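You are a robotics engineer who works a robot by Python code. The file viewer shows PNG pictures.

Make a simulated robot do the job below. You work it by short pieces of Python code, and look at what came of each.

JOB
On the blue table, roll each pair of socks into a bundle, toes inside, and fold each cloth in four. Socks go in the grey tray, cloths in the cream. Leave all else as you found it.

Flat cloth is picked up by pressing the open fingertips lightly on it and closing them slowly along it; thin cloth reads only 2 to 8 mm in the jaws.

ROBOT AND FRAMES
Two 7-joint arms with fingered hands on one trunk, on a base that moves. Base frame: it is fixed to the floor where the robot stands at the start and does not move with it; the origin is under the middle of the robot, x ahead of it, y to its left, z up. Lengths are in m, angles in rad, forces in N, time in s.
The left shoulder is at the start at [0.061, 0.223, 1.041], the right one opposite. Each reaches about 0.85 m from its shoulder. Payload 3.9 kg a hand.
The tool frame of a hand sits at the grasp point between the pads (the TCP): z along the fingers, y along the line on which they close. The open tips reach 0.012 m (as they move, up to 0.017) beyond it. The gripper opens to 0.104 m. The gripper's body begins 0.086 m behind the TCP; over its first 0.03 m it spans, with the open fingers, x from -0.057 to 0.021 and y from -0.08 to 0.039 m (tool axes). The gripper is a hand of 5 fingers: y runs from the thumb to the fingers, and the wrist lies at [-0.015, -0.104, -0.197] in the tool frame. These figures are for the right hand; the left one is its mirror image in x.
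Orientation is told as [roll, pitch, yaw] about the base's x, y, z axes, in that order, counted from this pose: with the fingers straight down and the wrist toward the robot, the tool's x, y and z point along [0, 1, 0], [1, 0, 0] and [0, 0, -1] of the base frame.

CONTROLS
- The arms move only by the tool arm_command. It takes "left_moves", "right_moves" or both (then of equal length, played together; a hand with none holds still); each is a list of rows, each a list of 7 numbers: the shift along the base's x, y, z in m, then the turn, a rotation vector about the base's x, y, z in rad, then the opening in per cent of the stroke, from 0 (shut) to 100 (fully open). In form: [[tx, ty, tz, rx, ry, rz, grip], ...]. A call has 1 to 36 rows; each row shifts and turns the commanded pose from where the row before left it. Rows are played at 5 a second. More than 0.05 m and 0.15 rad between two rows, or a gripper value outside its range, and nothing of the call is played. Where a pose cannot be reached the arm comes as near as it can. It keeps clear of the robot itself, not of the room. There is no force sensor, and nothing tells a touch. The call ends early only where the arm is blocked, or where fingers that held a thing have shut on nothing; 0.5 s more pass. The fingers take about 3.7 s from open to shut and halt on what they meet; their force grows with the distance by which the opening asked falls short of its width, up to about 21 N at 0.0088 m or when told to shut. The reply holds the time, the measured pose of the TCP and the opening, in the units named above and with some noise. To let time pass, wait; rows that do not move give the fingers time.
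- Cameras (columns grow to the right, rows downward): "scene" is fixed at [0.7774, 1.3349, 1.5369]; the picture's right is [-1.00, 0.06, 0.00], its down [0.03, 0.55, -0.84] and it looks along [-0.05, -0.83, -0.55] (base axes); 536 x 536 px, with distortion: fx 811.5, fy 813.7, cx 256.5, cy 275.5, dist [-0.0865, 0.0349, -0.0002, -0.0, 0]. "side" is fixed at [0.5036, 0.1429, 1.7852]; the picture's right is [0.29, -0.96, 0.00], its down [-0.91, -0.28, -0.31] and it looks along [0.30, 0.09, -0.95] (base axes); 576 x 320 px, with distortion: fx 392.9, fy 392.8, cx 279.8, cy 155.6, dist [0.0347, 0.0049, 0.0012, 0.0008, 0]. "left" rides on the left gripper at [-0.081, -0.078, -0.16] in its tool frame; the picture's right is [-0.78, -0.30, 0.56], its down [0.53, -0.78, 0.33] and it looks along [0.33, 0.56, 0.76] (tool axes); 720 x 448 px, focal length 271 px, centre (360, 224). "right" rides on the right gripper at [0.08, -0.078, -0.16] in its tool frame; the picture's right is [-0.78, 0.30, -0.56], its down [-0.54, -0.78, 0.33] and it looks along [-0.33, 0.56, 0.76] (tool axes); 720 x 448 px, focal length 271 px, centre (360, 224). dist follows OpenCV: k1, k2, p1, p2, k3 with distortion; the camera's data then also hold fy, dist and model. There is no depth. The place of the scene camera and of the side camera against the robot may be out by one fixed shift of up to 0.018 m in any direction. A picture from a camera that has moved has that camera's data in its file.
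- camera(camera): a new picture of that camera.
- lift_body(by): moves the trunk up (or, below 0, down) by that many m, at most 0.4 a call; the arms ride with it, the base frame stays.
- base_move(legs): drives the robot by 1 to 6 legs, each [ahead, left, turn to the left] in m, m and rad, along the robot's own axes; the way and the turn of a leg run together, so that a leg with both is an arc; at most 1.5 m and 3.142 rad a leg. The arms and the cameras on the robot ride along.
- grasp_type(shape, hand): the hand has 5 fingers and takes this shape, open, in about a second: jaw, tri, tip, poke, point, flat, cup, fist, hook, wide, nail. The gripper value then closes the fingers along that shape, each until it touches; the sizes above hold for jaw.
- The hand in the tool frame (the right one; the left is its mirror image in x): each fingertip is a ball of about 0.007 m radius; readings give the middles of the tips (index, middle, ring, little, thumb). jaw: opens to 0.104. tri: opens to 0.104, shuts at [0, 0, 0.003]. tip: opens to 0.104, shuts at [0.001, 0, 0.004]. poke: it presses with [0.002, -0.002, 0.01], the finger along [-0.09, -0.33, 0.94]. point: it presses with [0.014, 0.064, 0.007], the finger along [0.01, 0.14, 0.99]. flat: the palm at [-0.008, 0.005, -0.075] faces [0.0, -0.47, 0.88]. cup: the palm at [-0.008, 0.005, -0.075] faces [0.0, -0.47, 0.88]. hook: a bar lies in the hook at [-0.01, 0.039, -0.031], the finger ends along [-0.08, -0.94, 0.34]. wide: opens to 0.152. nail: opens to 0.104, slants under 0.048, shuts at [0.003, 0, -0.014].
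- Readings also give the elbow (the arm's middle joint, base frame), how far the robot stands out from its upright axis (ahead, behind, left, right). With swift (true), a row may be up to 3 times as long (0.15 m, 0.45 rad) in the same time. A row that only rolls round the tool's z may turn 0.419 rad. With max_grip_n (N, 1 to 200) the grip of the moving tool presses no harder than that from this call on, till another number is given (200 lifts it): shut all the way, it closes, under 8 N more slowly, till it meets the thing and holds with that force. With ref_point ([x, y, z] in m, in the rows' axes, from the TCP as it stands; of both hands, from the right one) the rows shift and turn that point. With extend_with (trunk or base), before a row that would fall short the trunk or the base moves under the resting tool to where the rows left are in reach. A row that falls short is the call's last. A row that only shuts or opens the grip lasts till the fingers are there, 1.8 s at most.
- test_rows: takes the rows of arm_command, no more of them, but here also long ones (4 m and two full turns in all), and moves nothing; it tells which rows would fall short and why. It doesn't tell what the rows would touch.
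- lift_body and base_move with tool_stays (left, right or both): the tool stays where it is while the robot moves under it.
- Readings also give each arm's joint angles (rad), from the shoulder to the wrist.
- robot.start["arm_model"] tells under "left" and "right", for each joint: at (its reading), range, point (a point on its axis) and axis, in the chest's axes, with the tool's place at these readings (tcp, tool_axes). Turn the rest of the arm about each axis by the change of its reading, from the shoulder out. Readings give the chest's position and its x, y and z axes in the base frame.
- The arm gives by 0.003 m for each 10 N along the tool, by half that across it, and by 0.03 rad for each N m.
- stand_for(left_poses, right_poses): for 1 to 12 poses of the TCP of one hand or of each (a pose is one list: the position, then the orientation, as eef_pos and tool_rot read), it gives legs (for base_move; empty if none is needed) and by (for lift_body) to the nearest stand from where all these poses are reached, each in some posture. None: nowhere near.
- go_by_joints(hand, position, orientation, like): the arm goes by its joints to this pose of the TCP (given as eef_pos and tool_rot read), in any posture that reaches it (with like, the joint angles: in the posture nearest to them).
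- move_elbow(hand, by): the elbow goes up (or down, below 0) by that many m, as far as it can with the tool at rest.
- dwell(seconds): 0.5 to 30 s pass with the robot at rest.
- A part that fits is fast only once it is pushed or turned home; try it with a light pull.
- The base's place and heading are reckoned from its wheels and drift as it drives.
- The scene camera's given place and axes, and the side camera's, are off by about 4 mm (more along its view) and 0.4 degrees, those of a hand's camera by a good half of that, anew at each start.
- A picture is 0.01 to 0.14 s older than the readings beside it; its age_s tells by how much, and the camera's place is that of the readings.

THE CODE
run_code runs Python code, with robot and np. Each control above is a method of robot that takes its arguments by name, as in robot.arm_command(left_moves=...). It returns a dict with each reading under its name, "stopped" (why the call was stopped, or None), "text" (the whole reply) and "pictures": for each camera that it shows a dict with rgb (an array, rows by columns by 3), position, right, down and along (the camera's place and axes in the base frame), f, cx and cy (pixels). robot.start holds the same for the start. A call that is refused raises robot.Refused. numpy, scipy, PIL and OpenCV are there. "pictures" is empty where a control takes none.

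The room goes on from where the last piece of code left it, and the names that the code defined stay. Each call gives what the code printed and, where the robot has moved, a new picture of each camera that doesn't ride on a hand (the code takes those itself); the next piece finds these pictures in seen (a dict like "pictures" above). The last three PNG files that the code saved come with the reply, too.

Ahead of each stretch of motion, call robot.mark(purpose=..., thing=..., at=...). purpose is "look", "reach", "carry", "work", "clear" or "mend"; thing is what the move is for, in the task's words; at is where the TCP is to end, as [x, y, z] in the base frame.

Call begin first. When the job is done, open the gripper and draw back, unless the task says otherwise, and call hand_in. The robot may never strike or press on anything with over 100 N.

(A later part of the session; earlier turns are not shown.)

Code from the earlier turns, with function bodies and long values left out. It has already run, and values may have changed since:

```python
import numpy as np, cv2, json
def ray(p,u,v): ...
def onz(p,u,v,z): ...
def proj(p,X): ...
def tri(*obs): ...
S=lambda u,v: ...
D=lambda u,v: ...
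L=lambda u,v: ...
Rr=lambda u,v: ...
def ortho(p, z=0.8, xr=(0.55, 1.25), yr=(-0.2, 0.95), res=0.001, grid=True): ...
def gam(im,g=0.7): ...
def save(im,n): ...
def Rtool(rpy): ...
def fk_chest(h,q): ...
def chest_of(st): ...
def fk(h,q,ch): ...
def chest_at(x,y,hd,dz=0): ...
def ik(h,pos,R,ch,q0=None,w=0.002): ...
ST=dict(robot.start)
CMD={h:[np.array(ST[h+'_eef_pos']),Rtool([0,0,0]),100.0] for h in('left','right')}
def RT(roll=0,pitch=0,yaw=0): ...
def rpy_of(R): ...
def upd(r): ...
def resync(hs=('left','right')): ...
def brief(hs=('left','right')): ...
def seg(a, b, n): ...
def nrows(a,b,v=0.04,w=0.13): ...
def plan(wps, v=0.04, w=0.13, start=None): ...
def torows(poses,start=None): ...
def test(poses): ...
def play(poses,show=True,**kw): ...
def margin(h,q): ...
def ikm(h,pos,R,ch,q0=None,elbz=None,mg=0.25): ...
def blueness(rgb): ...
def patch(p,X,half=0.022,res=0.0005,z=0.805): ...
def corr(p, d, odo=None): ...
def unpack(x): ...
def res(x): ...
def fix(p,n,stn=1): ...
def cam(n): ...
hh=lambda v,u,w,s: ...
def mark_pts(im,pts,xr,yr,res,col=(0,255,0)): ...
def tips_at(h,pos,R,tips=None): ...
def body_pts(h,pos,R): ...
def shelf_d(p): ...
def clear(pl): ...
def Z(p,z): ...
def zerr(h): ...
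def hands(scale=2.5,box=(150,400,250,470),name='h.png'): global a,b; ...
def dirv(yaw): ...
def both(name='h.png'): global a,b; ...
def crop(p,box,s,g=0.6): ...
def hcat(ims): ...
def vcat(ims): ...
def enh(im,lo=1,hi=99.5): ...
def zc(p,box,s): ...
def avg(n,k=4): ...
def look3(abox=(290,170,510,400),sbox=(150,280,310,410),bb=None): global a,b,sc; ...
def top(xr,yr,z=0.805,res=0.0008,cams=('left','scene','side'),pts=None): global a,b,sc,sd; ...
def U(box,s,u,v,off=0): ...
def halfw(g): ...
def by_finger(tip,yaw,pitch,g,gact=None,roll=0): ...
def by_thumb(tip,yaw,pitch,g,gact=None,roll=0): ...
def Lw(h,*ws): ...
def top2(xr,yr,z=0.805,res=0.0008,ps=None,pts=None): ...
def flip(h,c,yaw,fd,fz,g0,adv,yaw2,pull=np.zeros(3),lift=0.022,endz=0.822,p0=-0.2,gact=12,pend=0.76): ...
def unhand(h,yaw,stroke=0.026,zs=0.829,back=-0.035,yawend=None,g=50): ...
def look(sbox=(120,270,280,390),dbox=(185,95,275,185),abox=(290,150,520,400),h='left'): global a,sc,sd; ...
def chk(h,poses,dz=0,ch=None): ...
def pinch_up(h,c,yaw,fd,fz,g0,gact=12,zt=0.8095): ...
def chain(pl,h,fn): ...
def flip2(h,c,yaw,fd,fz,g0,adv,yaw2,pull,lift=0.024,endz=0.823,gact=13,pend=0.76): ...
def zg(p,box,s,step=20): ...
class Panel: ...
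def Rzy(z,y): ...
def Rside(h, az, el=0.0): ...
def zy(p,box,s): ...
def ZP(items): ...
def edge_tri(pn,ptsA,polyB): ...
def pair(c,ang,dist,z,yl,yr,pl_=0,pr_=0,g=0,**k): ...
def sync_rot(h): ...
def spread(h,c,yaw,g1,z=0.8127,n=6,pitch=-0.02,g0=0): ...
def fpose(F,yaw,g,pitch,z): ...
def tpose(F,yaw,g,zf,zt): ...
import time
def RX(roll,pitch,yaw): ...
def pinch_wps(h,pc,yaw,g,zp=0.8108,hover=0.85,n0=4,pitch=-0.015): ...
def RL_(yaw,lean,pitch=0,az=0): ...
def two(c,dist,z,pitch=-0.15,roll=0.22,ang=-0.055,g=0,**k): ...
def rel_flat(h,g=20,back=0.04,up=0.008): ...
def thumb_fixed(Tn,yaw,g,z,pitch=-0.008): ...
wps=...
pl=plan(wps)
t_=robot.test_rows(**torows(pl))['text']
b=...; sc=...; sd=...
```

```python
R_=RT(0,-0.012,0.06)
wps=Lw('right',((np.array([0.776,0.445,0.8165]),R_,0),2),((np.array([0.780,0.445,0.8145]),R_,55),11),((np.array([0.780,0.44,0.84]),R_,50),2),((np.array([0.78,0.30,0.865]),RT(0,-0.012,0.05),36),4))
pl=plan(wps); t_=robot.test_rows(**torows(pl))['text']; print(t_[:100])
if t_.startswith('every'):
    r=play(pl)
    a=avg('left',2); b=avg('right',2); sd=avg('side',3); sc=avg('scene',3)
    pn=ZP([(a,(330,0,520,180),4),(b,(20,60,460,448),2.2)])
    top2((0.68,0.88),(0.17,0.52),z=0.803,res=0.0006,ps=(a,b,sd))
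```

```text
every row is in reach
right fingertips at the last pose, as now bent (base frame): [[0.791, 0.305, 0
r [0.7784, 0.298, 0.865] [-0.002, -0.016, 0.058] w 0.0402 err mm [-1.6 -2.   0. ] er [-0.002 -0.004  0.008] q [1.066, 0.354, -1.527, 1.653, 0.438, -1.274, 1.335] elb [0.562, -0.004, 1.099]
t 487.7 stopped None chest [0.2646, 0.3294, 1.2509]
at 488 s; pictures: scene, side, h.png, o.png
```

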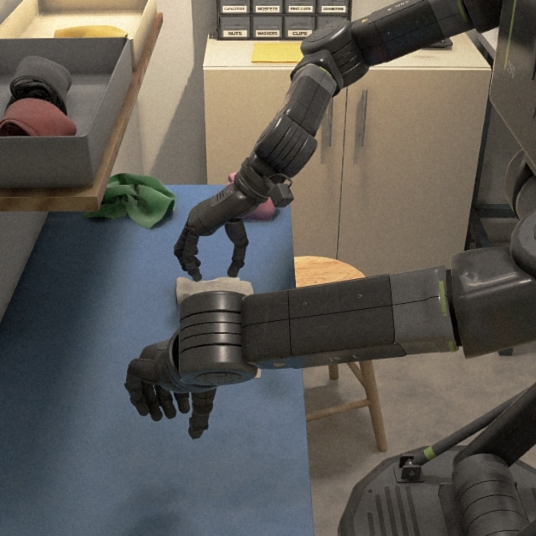

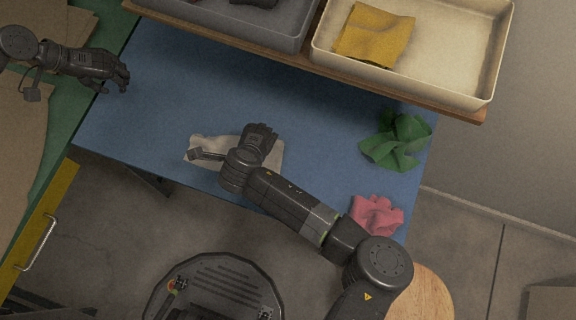

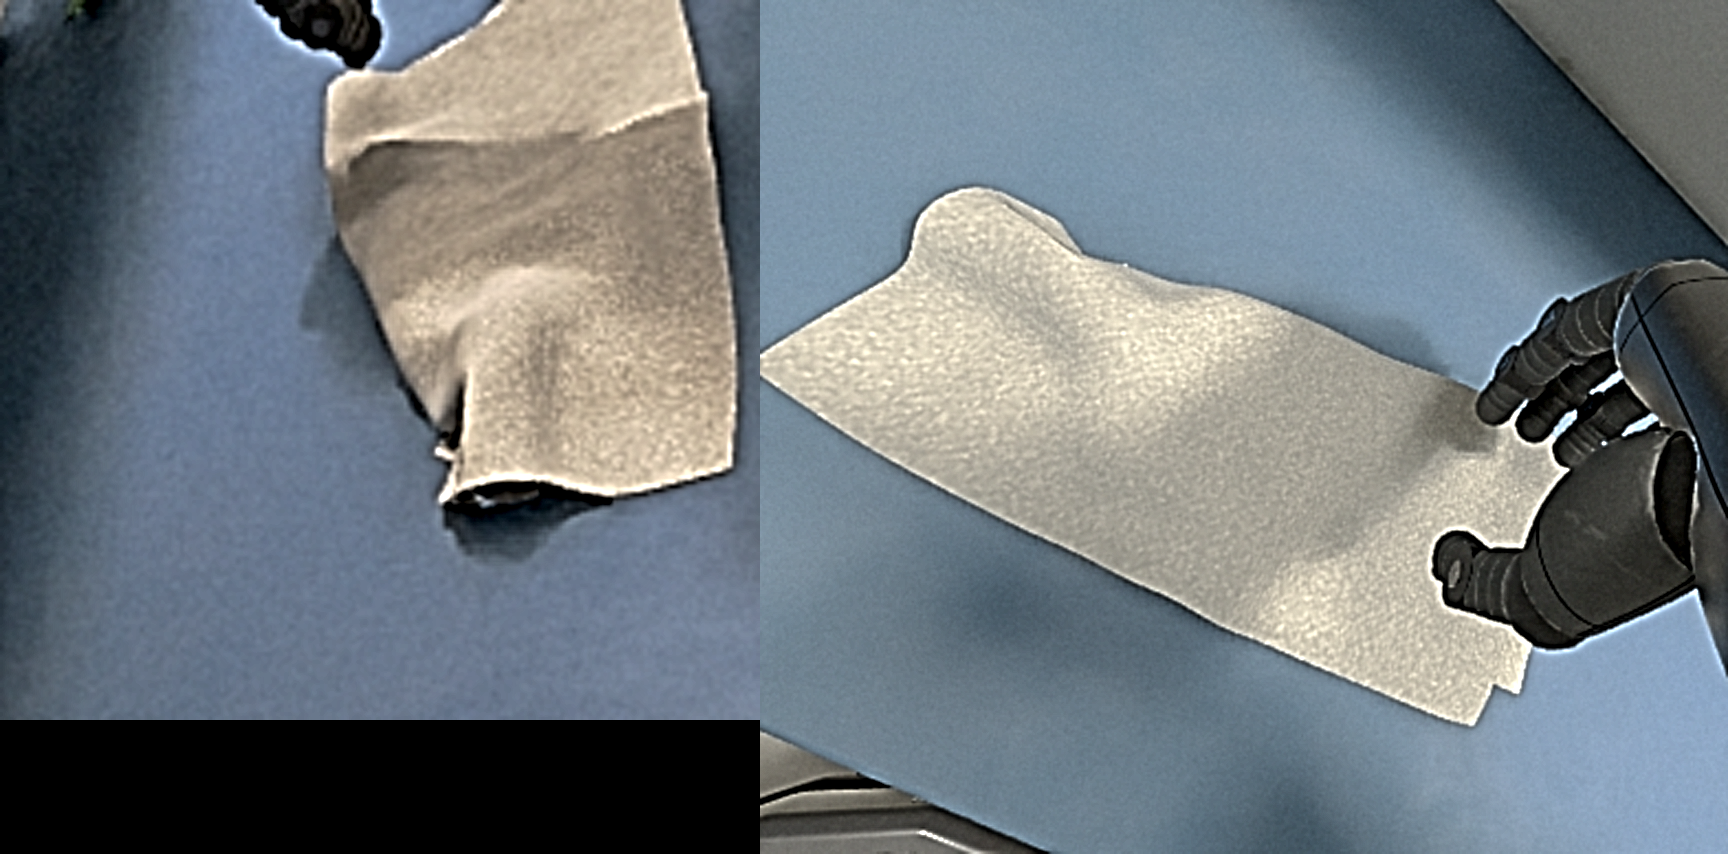

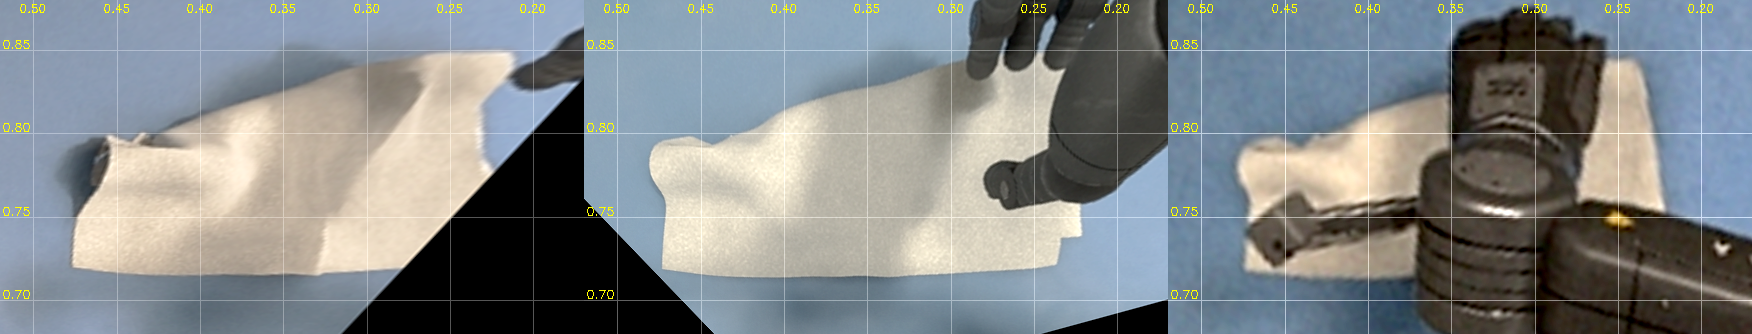

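```python
def anchor_pinch(Tn,yaw,g,zp=0.8110,pitch=-0.025,n0=2):
    return Lw('right',(thumb_fixed(Tn,yaw,g,0.835,pitch),n0),(thumb_fixed(Tn,yaw,g,0.818,pitch),1),(thumb_fixed(Tn,yaw,g,zp,pitch),2),(thumb_fixed(Tn,yaw,g,zp,pitch),1),(thumb_fixed(Tn,yaw,0,zp,pitch),int(np.ceil(g/4))),(thumb_fixed(Tn,yaw,0,zp,pitch),2))
pl=plan(anchor_pinch((0.762,0.264),0.03,37)); t_=robot.test_rows(**torows(pl))['text']; print(t_[:100])
if t_.startswith('every'):
    robot.mark(purpose='reach',thing='white cloth',at=[0.77,0.264,0.812])
    r=play(pl,max_grip_n=10); time.sleep(0.3)
    print(np.round(tips_at('right',np.array(ST['right_eef_pos']),RT(*ST['right_tool_rot'])),4))
    a=avg('left',3); b=avg('right',3); sd=avg('side',3)
    pn=ZP([(a,(370,0,520,120),5),(b,(220,170,460,420),3.2),(sd,(220,110,310,200),4)])
```

```text
every row is in reach
right fingertips at the last pose, as now bent (base frame): [[0.794, 0.269, 0
r [0.7695, 0.2629, 0.8132] [0.002, -0.031, 0.031] w 0.013 err mm [ 0.  -1.3  2.2] er [ 0.002 -0.006  0.001] q [0.976, 0.433, -1.564, 1.637, 0.325, -1.171, 1.391] elb [0.539, -0.027, 1.078]
t 491.5 stopped None chest [0.2643, 0.33, 1.2494]
[[0.7805 0.2687 0.8115]
 [0.7838 0.2534 0.81  ]
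 [0.78   0.2364 0.8128]
 [0.782  0.22   0.8262]
 [0.7648 0.2632 0.8139]]
at 492 s; pictures: scene, side, h.png
```

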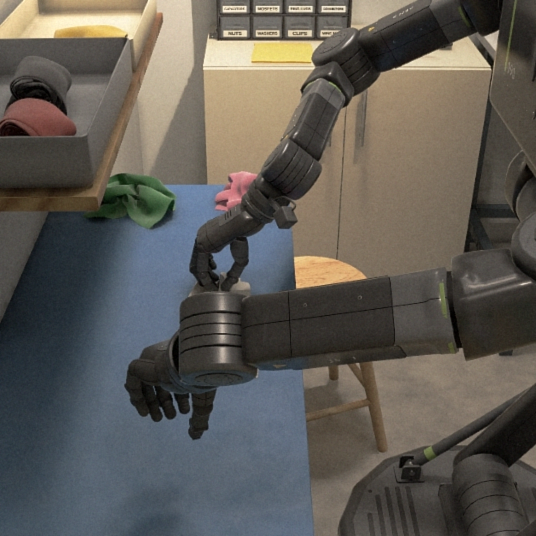

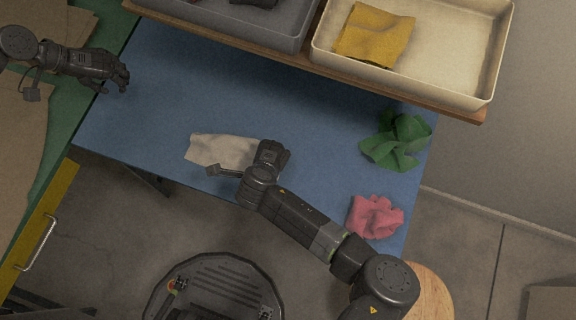

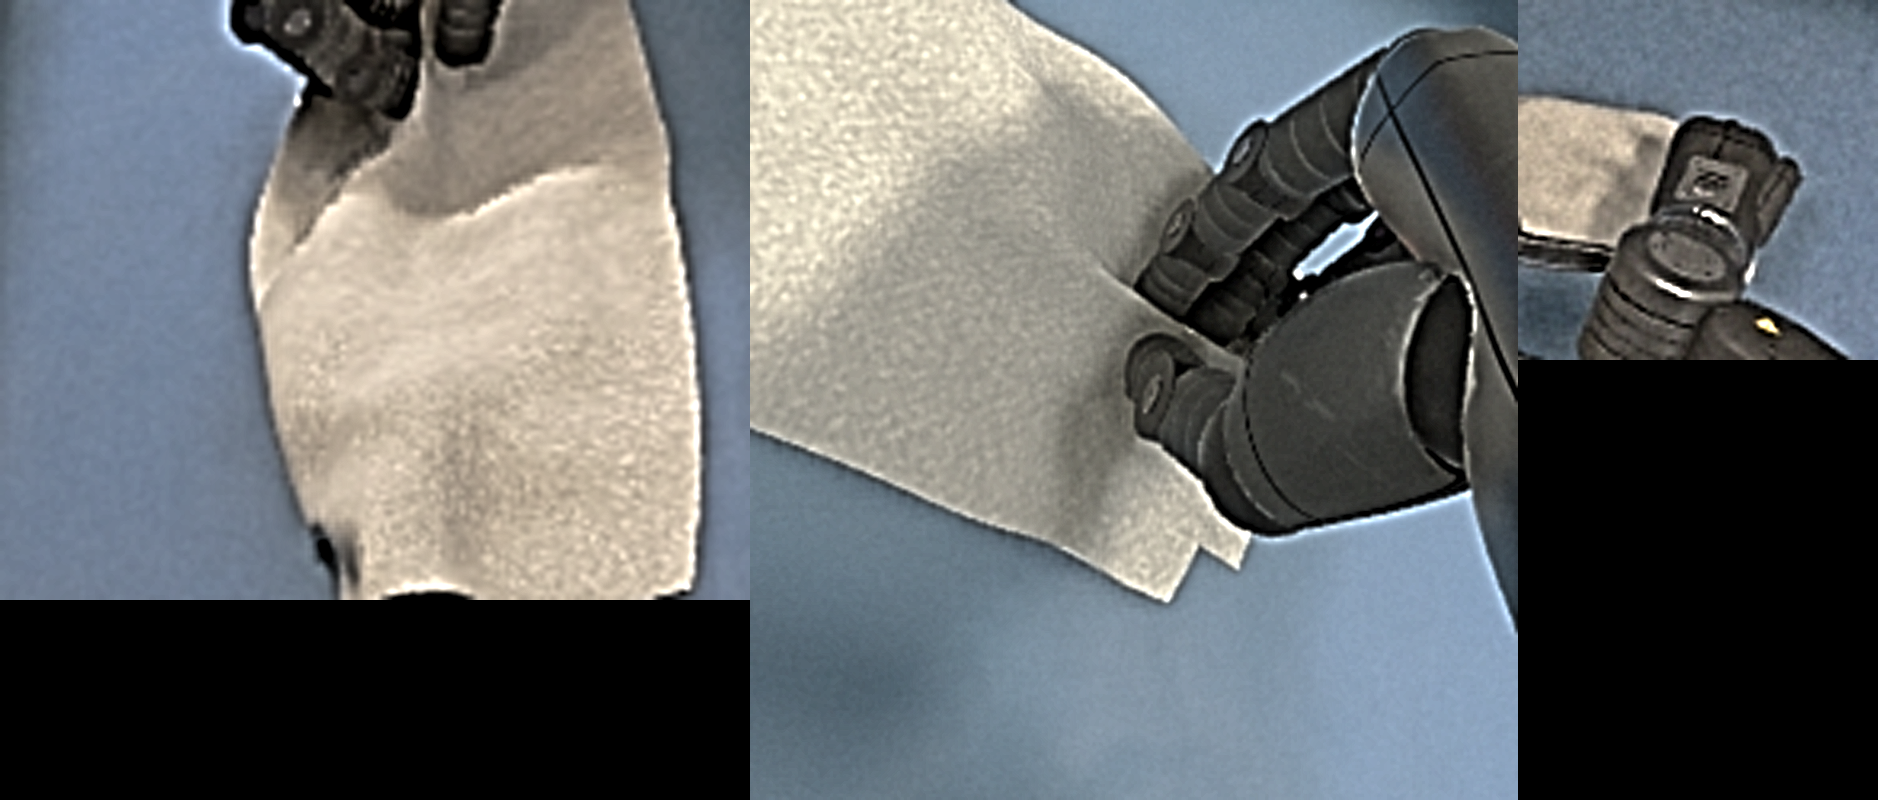

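```python
p_,R_,_=CMD['right']
wps=Lw('right',((Z(p_,0.818),R_,0),2),((np.array([p_[0],p_[1]+0.006,0.85]),R_,0),2))
pl=plan(wps); r=play(pl); print(ST['right_fingertips'])
a=avg('left',3); b=avg('right',3)
pn=ZP([(a,(370,0,520,120),5),(b,(200,170,460,448),3)])
```

```text
r [0.7681, 0.2686, 0.8502] [0.002, -0.028, 0.031] w 0.0092 err mm [-1.4 -1.6  0.2] er [ 0.002 -0.003  0.001] q [1.019, 0.44, -1.524, 1.717, 0.382, -1.258, 1.363] elb [0.546, -0.03, 1.09]
t 492.8 stopped None chest [0.2647, 0.3301, 1.2494]
[[0.0058, 0.0099, 0.0048], [-0.011, 0.011, 0.0037], [-0.0271, 0.0069, 0.0009], [-0.0431, 0.0093, -0.0119], [0.0005, -0.006, 0.0006]]
at 493 s; pictures: scene, side, h.png
```

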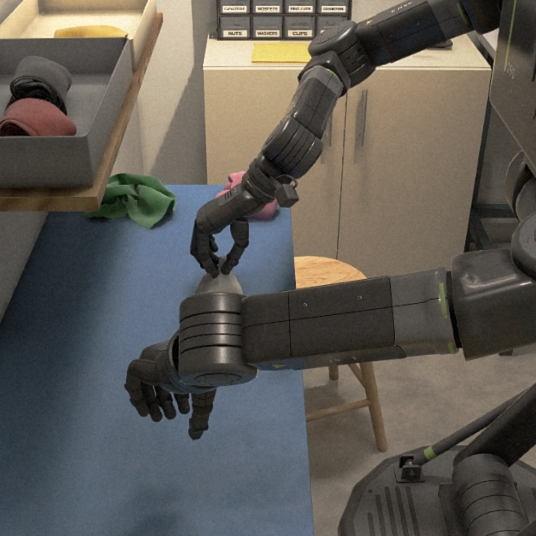

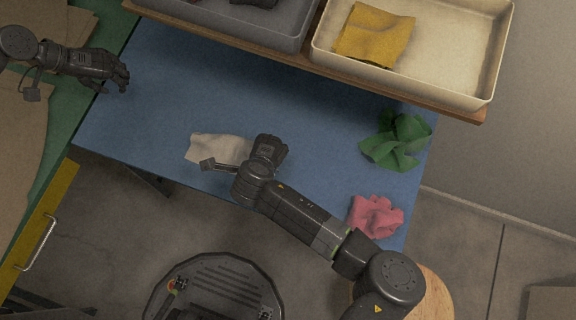

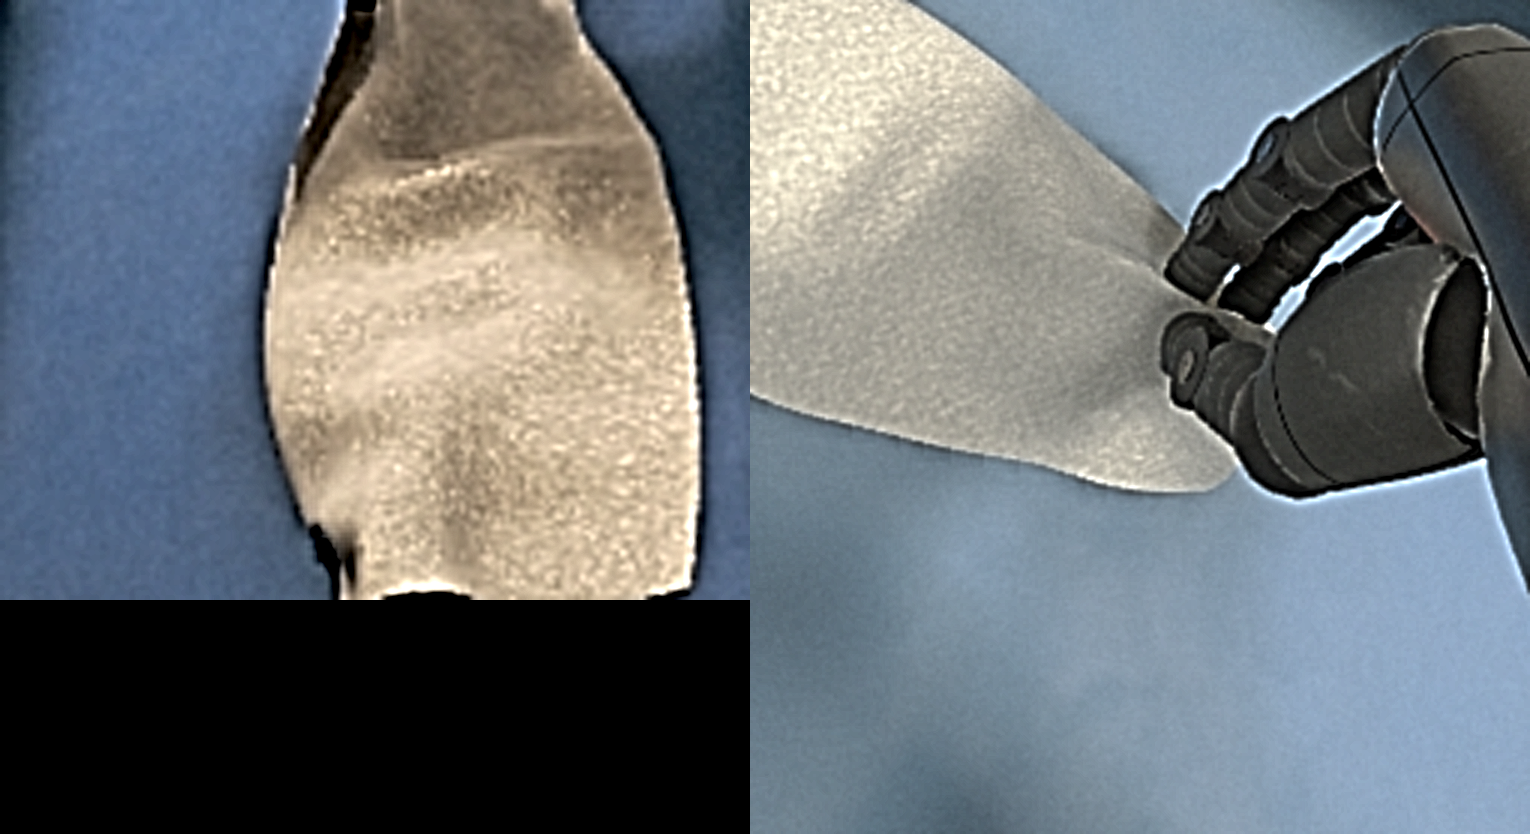

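```python
wps=Lw('right',((np.array([0.768,0.30,0.95]),RT(0,-0.06,0.03),0),3),((np.array([0.765,0.33,1.06]),RT(0,-0.1,0.03),0),4))
pl=plan(wps); r=play(pl); time.sleep(2.5)
a=cam('left'); b=cam('right'); sc=cam('scene'); sd=cam('side')
pn=ZP([(a,(340,0,520,120),3.5),(b,(150,170,460,448),2.6),(sc,(170,140,290,310),4.2)])
```

```text
r [0.764, 0.3283, 1.0602] [0.002, -0.099, 0.031] w 0.0078 err mm [-1.  -1.7  0.2] er [0.002 0.001 0.001] q [1.33, 0.288, -1.319, 1.89, 0.653, -1.679, 1.337] elb [0.6, 0.014, 1.178]
t 494.8 stopped None chest [0.2648, 0.3306, 1.2501]
at 498 s; pictures: scene, side, h.png
```

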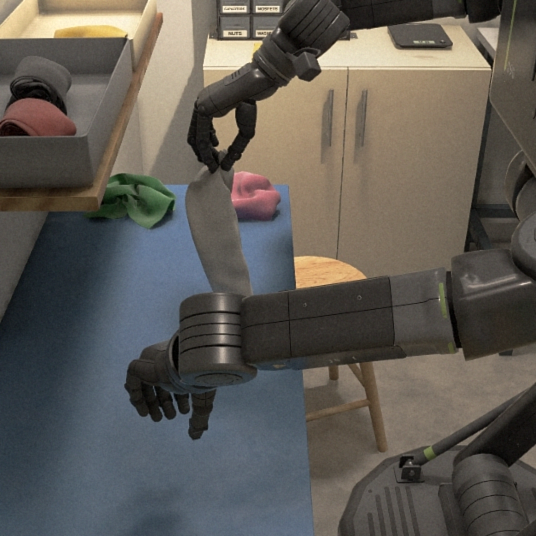

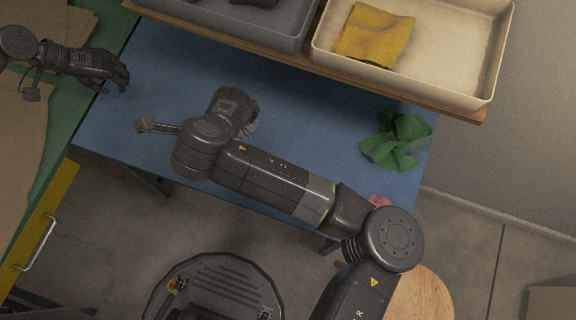

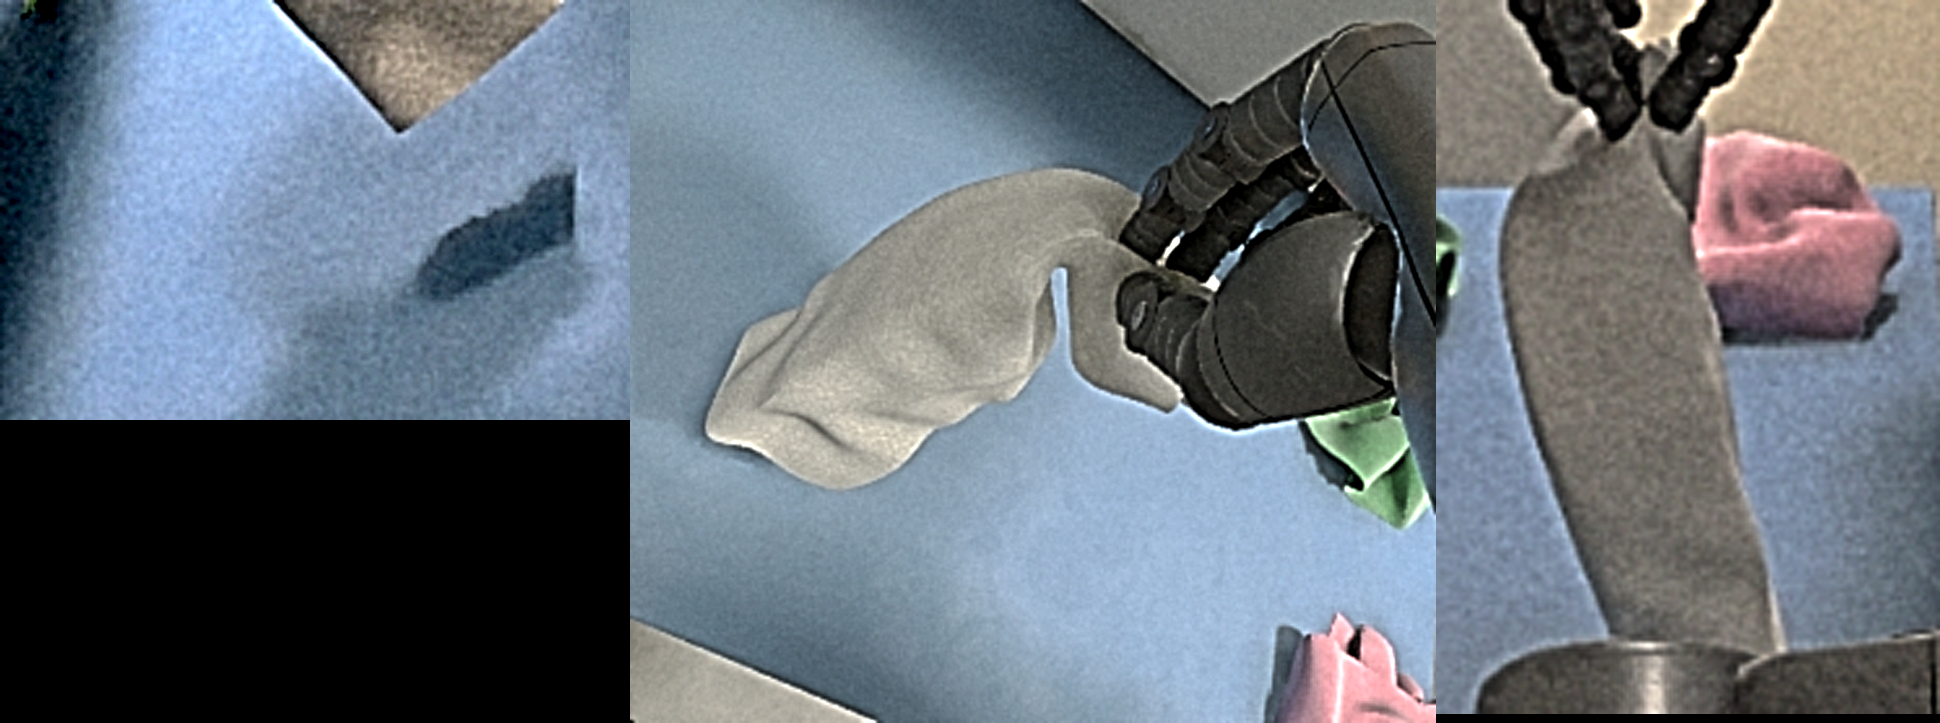

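```python
print(pn.tri((400,130),(708,432)))
robot.mark(purpose='mend',thing='white cloth',at=[0.745,0.36,0.96])
wps=[{'right':(np.array([0.745,0.33,1.16]),RT(0,-0.12,1.05),0),'left':(np.array([0.725,0.47,0.965]),RT(-1.3,0,0.1),22),'n':14}]
pl=plan(wps); clear(pl); t_=robot.test_rows(**torows(pl))['text']; print(t_[:200])
if t_.startswith('every'):
    r=play(pl); time.sleep(3)
    a=cam('left'); b=cam('right'); sc=cam('scene'); sd=cam('side')
    pn=ZP([(a,(330,60,720,400),2),(b,(150,170,460,448),2.2),(sc,(180,90,300,300),3.5)])
```

```text
(array([0.7387, 0.3984, 0.8623]), [0.0229, 0.0229])
left rows 14 shelf clearance 0.130 at 3 body over table 0.128
right rows 14 shelf clearance 0.060 at 0 body over table 0.290
every row is in reach
left fingertips at the last pose, as now bent (base frame): [[0.744, 0.466, 0.97], [0.745, 0.471, 0.954], [0.744, 0.478, 0.938], [0.744, 0.495, 0.928], [0.705, 0.465, 0.965]]
rig
l [0.7242, 0.4697, 0.9661] [-1.298, 0.005, 0.106] w 0.0232 err mm [-0.8 -0.3  1.1] er [0.001 0.005 0.006] q [0.178, 1.084, -0.714, 1.939, 2.779, -0.082, -0.469] elb [0.37, 0.83, 1.091]
r [0.7442, 0.3288, 1.1592] [0.002, -0.122, 1.051] w 0.0078 err mm [-0.8 -1.2 -0.8] er [0.003 0.001 0.001] q [1.433, 0.475, -1.094, 1.794, 1.401, -1.241, 0.176] elb [0.583, -0.044, 1.218]
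t 501.6 stopped None chest [0.2636, 0.3293, 1.2507]
at 502 s; pictures: scene, side, h.png
```

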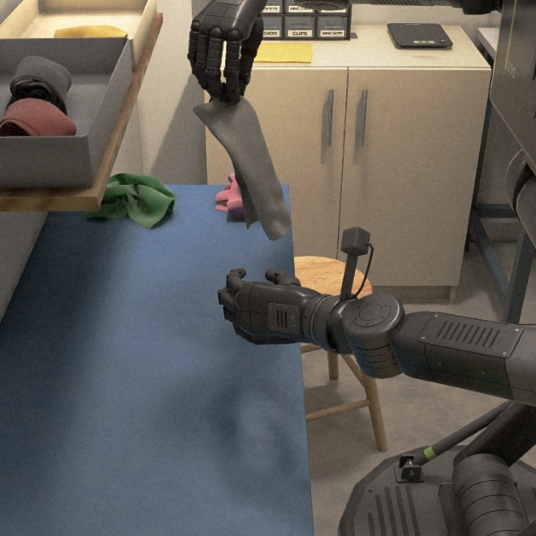

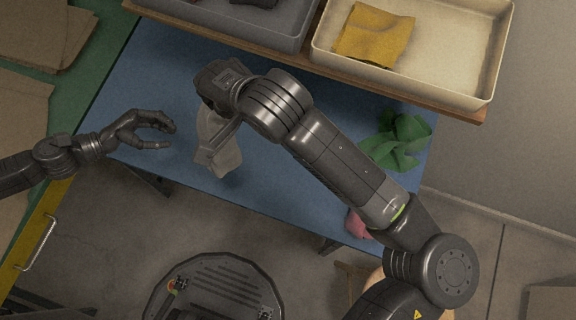

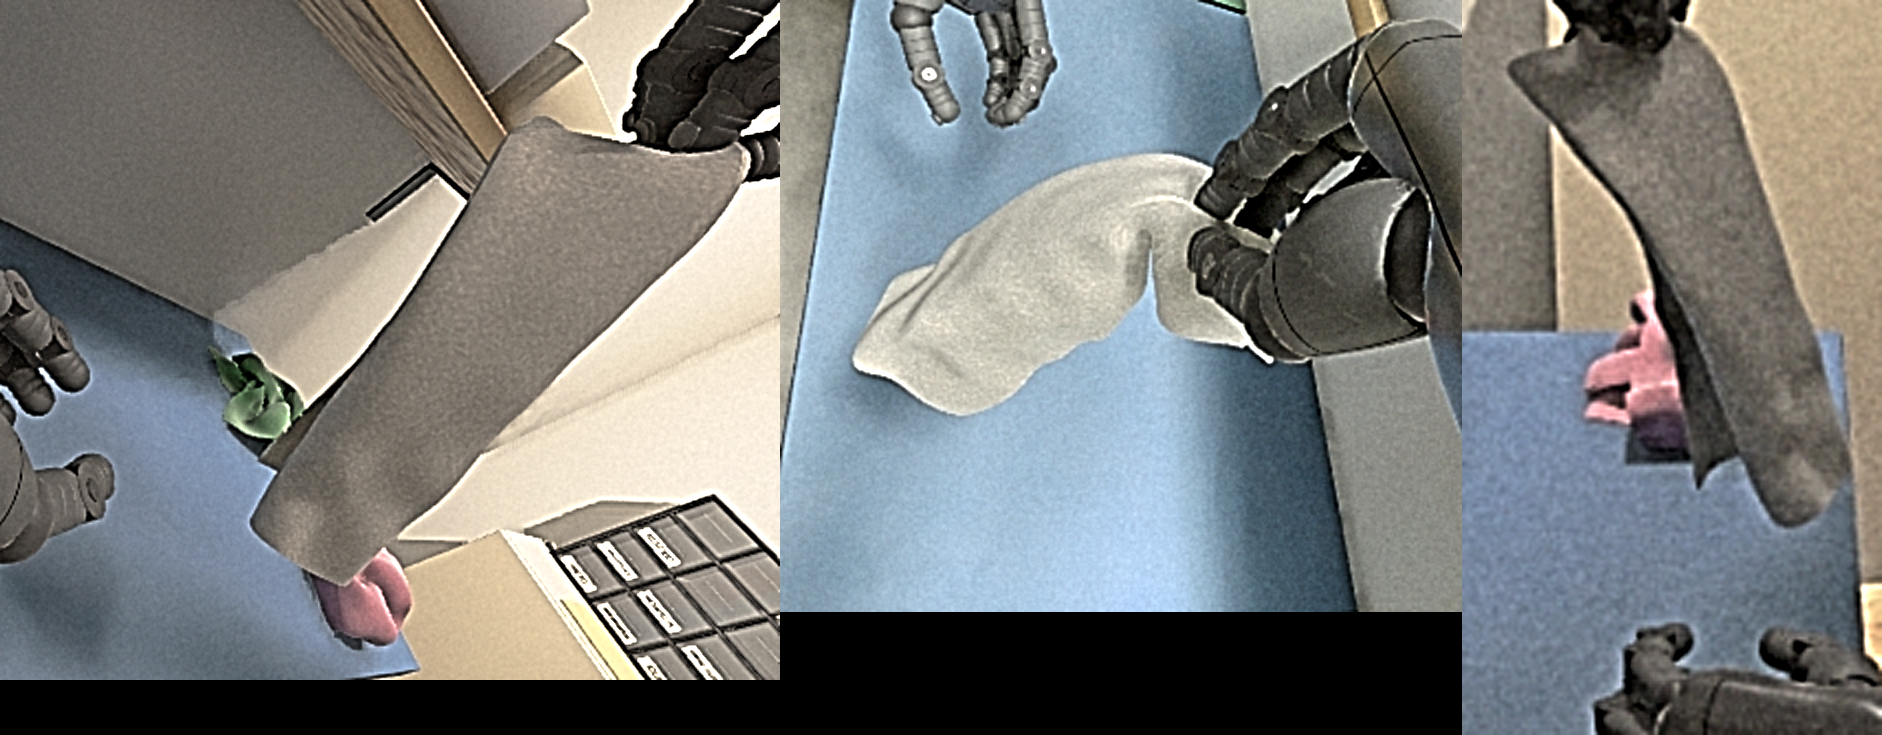

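```python
a=avg('left',3); b=avg('right',3); sc=avg('scene',4); sd=avg('side',4)
pn=ZP([(a,(430,220,570,370),4.5),(sc,(230,170,300,250),8),(sd,(185,100,255,190),7)])
```

```text
at 502 s; pictures: h.png
```

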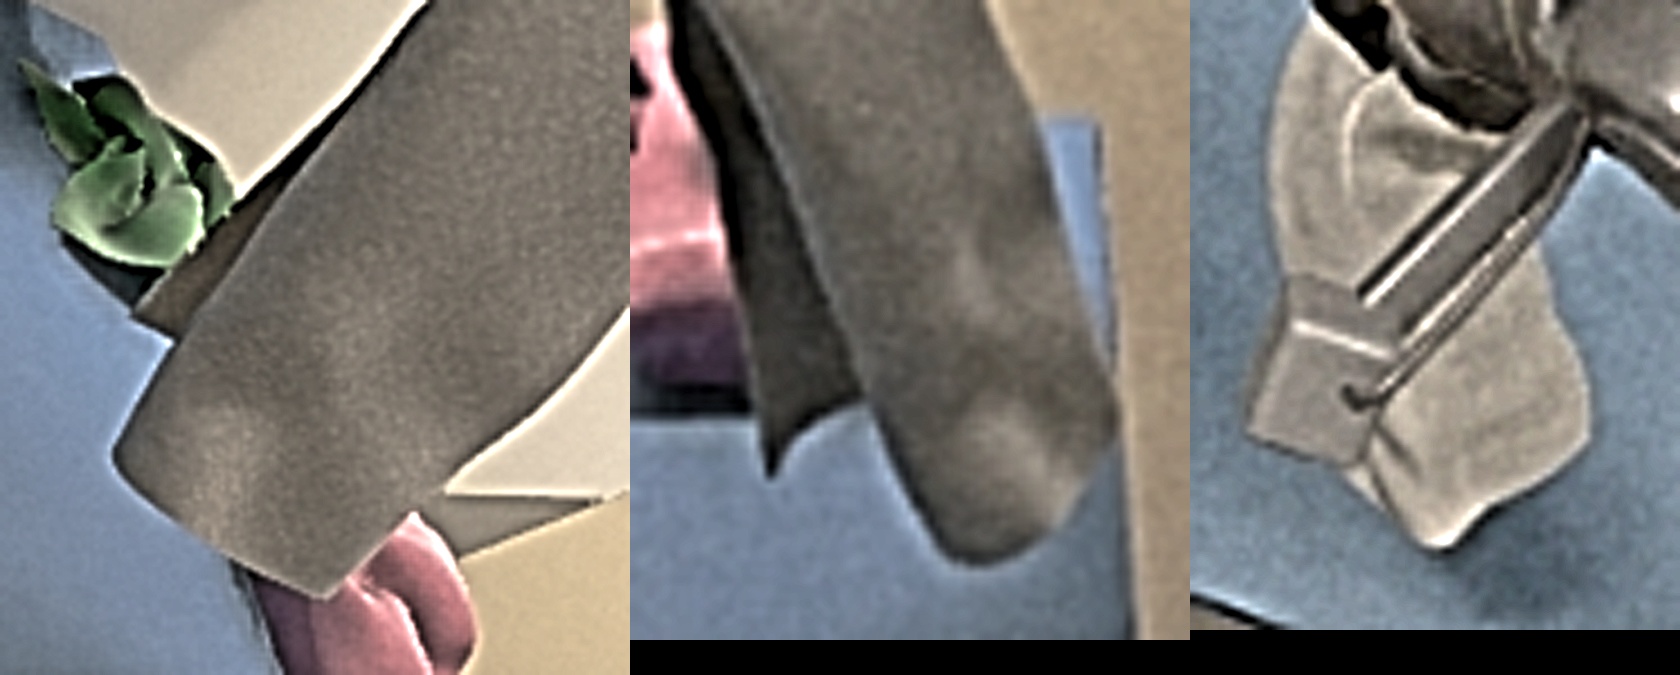

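```python
print('sharp',pn.tri((133,318),(772,478)))
print('front-left',pn.tri((112,457),(960,565)))
print('front-right',pn.tri((323,597),(1118,410),(1440,548)))
edge_tri(pn,[(758,400),(742,300),(720,200)],[(133,318),(170,275),(240,190),(320,120),(400,30)])
edge_tri(pn,[(800,432),(850,405)],[(133,318),(178,340),(230,365)])
```

```text
sharp (array([0.7295, 0.3369, 0.9601]), [0.0007, 0.0007])
front-left (array([0.698 , 0.3636, 0.9565]), [0.0003, 0.0003])
front-right (array([0.6671, 0.3265, 0.9657]), [0.0005, 0.0004, 0.0005])
(758, 400) [176. 268.] (array([0.7322, 0.3412, 0.9774]), [0.0001, 0.0001])
(742, 300) [243. 187.] (array([0.7353, 0.3511, 1.0027]), [0.0002, 0.0002])
(720, 200) [320. 120.] (array([0.7387, 0.3509, 1.0221]), [0.0001, 0.0001])
(800, 432) [172. 337.] (array([0.7242, 0.3282, 0.9633]), [0.0001, 0.0001])
(850, 405) [210. 356.] (array([0.7155, 0.3325, 0.9712]), [0.0, 0.0])
at 502 s; pictures: none, as the robot has not moved
```

```python
RLc=RT(-1.2,0,-0.4)
wps=[{'right':(np.array([0.745,0.33,1.16]),RT(0,-0.12,1.72),0),'left':(np.array([0.752,0.385,0.978]),RLc,22),'n':9}]
pl=plan(wps); clear(pl); t_=robot.test_rows(**torows(pl))['text']; print(t_[:300])
if t_.startswith('every'):
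    r=play(pl); time.sleep(3)
    a=cam('left'); b=cam('right'); sc=cam('scene'); sd=cam('side')
    pn=ZP([(a,(330,130,600,400),2.7),(b,(150,170,460,448),2.2),(sc,(190,130,300,290),4.5)])
```

```text
left rows 9 shelf clearance 0.126 at 8 body over table 0.130
right rows 9 shelf clearance 0.077 at 0 body over table 0.383
every row is in reach
left fingertips at the last pose, as now bent (base frame): [[0.767, 0.372, 0.982], [0.77, 0.378, 0.966], [0.773, 0.386, 0.952], [0.783, 0.401, 0.943], [0.733, 0.39, 0.977]]
right fingertips at the last pose, as now bent (base frame): [[0.737, 0.338, 1.157], [0.753, 0.341, 1.15
l [0.7519, 0.3851, 0.9787] [-1.199, 0.002, -0.398] w 0.0232 err mm [-0.1  0.1  0.7] er [0.002 0.001 0.002] q [0.794, 0.866, -1.129, 1.599, 2.372, -0.576, -0.084] elb [0.491, 0.779, 1.098]
r [0.7444, 0.3291, 1.1592] [0.003, -0.119, 1.724] w 0.0078 err mm [-0.6 -0.9 -0.8] er [-0.001  0.003  0.004] q [1.407, 0.332, -0.998, 1.422, 1.829, -1.47, -0.686] elb [0.6, -0.002, 1.209]
t 504.6 stopped None chest [0.265, 0.3294, 1.2504]
at 505 s; pictures: scene, side, h.png
```

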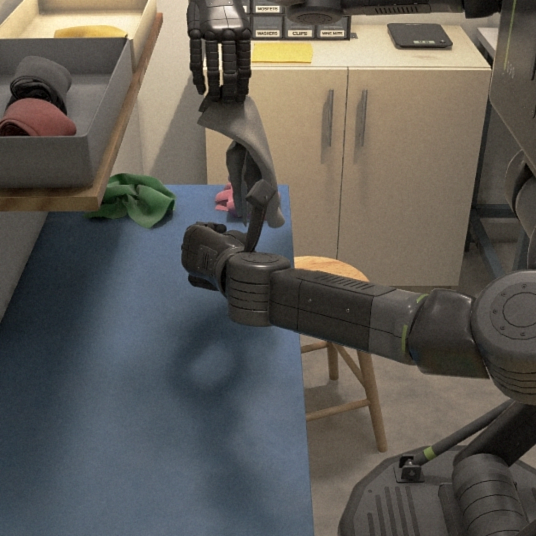

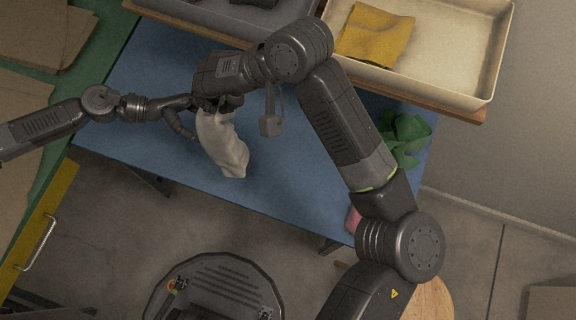

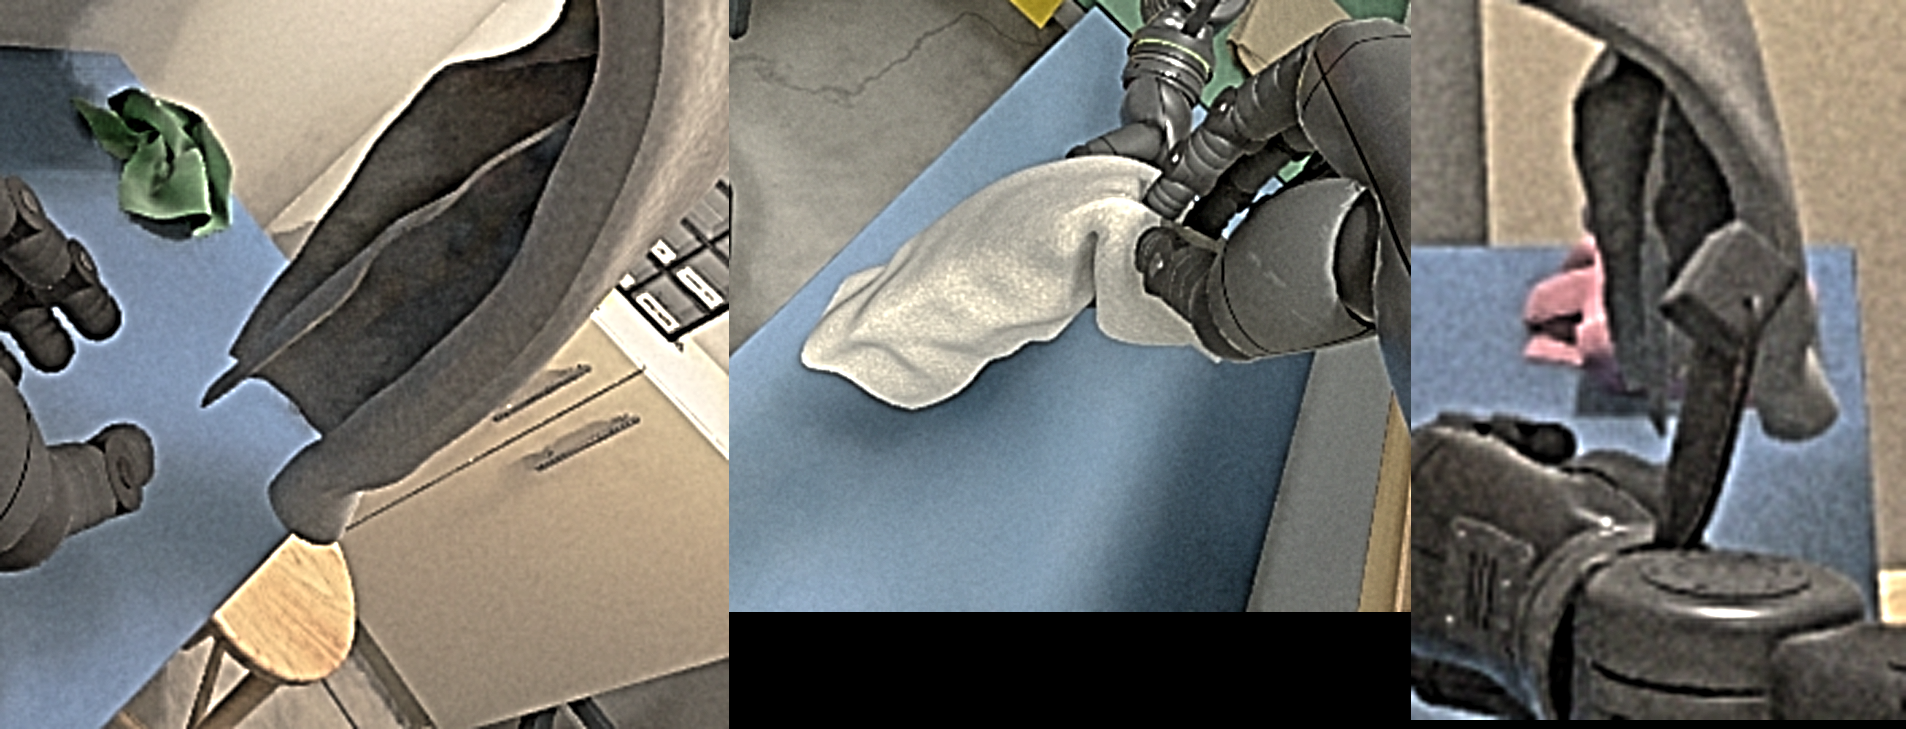

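```python
robot.mark(purpose='carry',thing='white cloth',at=[0.96,-0.06,1.385])
wps=[{'right':(np.array([0.75,0.24,1.25]),RT(0,-0.2,1.0),0),'left':(np.array([0.75,0.55,0.97]),RT(-0.6,-0.05,-0.7),22),'n':6},
     {'right':(np.array([0.775,0.10,1.41]),RT(-0.1,-0.32,0.25),0),'left':(np.array([0.75,0.60,0.96]),RT(0,-0.1,-1.0),22),'n':7},
     {'right':(np.array([0.86,0.01,1.43]),RT(-0.15,-0.38,0.05),0),'n':4},
     {'right':(np.array([0.95,-0.055,1.415]),RT(-0.2,-0.38,0.0),0),'n':5},
     {'right':(np.array([0.965,-0.065,1.378]),RT(-0.2,-0.3,0.0),0),'n':3}]
pl=plan(wps); clear(pl); t_=robot.test_rows(**torows(pl))['text']; print(t_[:300])
if t_.startswith('every'):
    r=play(pl); time.sleep(2.5)
    b=cam('right'); sc=cam('scene'); sd=cam('side')
    pn=ZP([(b,(100,180,460,448),2.6),(sd,(370,0,520,110),4.5),(sc,(20,0,160,60),2.5)])
```

```text
left rows 25 shelf clearance 0.102 at 4 body over table 0.152
right rows 25 shelf clearance 0.082 at 0 body over table 0.399
every row is in reach
left fingertips at the last pose, as now bent (base frame): [[0.756, 0.58, 0.958], [0.77, 0.589, 0.958], [0.784, 0.599, 0.961], [0.797, 0.605, 0.975], [0.74, 0.615, 0.955]]
right fingertips at the last pose, as now bent (base frame): [[0.975, -0.062, 1.376], [0.974, -0.078, 1.3
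l [0.7502, 0.5993, 0.9605] [-0.005, -0.103, -0.997] w 0.0232 err mm [ 0.2 -0.7  0.5] er [-0.005  0.003  0.002] q [0.956, 1.26, -1.145, 1.787, 1.789, -0.796, -0.648] elb [0.428, 0.851, 1.19]
r [0.9647, -0.0663, 1.3775] [-0.201, -0.3, 0.0] w 0.0078 err mm [-0.3 -1.3 -0.5] er [-0.001  0.    -0.   ] q [1.918, 0.518, -1.101, 0.724, 0.993, -1.285, 0.037] elb [0.558, -0.056, 1.359]
t 510.7 stopped None chest [0.2652, 0.329, 1.2505]
at 514 s; pictures: scene, side, h.png
```

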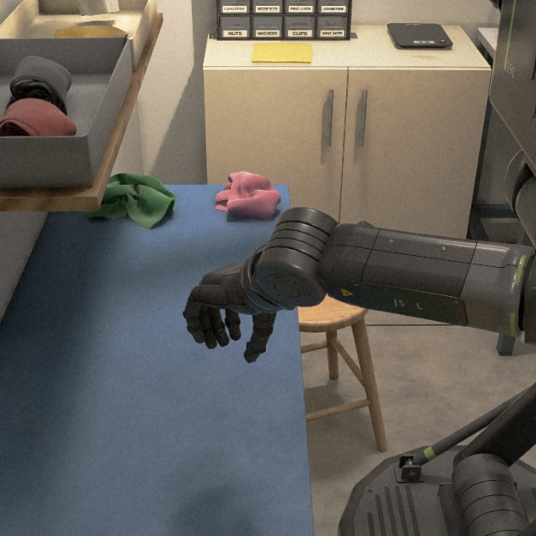

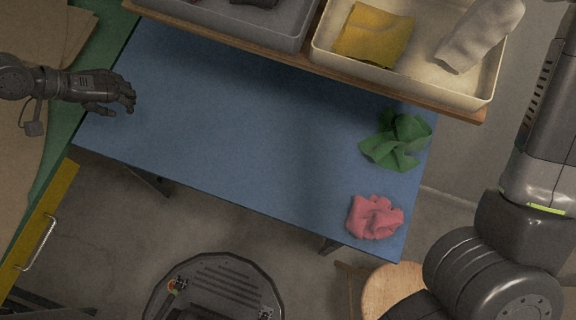

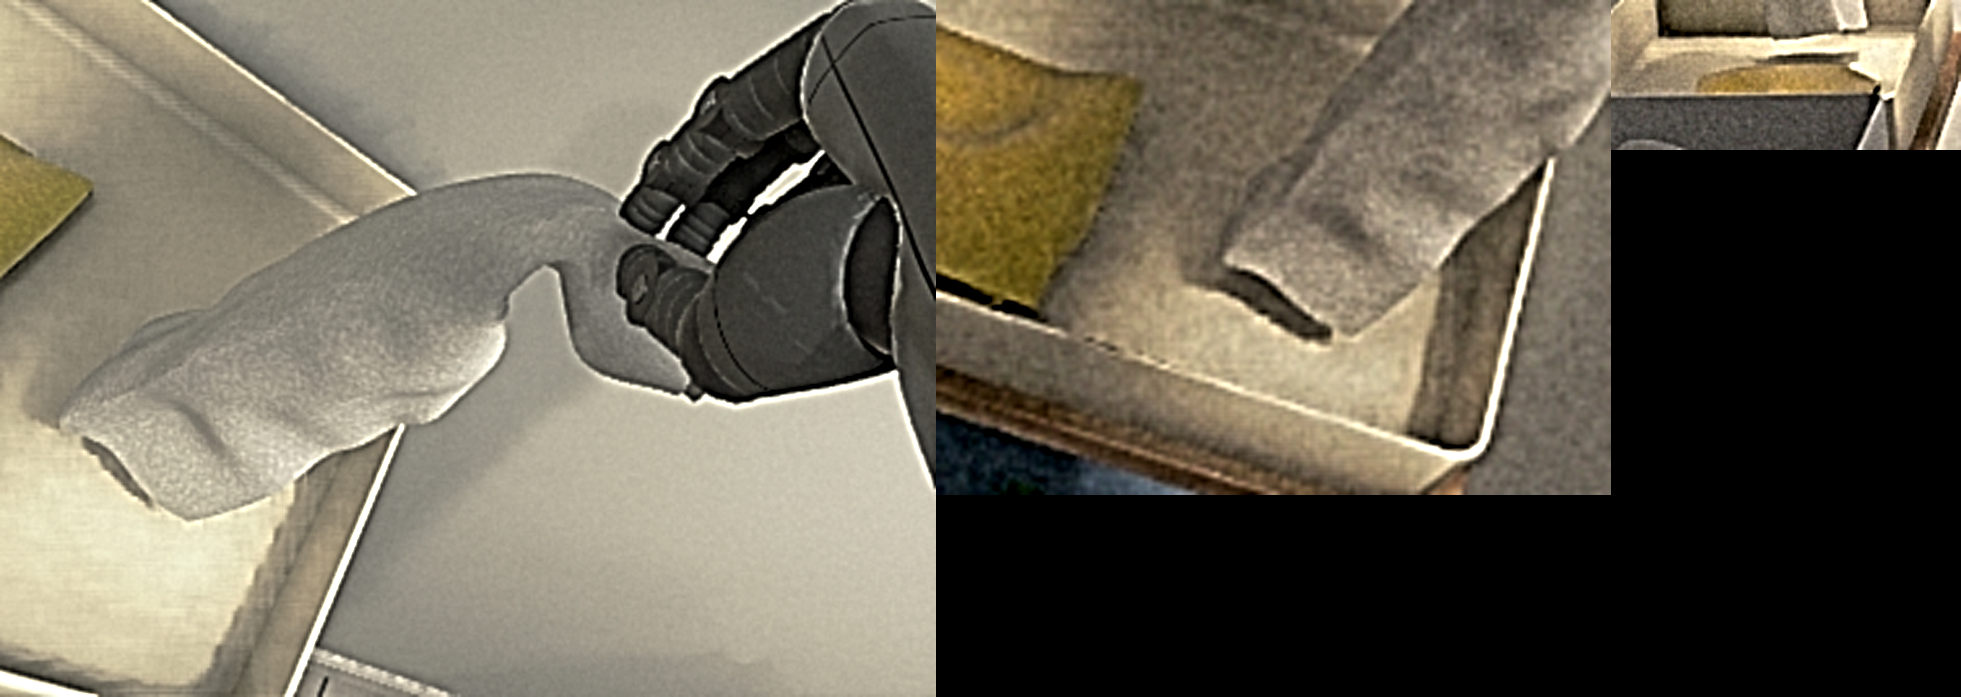

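```python
robot.mark(purpose='work',thing='white cloth',at=[0.98,0.05,1.27])
wps=Lw('right',((np.array([0.98,-0.075,1.355]),RT(-0.3,-0.24,-0.3),0),4),((np.array([0.982,-0.04,1.328]),RT(-0.35,-0.2,-0.3),0),3),((np.array([0.984,0.02,1.275]),RT(-0.45,-0.15,-0.25),0),4))
pl=plan(wps); t_=robot.test_rows(**torows(pl))['text']; print(t_[:200])
if t_.startswith('every'):
    r=play(pl); time.sleep(0.5)
    b=avg('right',2); sd=avg('side',3)
    pn=ZP([(b,(150,150,520,448),2.6),(sd,(370,0,520,110),6)])
```

```text
every row is in reach
right fingertips at the last pose, as now bent (base frame): [[0.995, 0.019, 1.27], [0.991, 0.005, 1.278], [0.981, -0.007, 1.287], [0.978, -0.015, 1.305], [0.978, 0.019, 1.273]]
r [0.9838, 0.0183, 1.2749] [-0.45, -0.145, -0.251] w 0.0078 err mm [-0.2 -1.7 -0.1] er [ 0.001  0.005 -0.001] q [1.84, 0.216, -1.374, 0.611, 0.749, -1.442, 0.398] elb [0.601, 0.038, 1.339]
t 516.7 stopped None chest [0.2651, 0.3294, 1.2494]
at 517 s; pictures: scene, side, h.png
```

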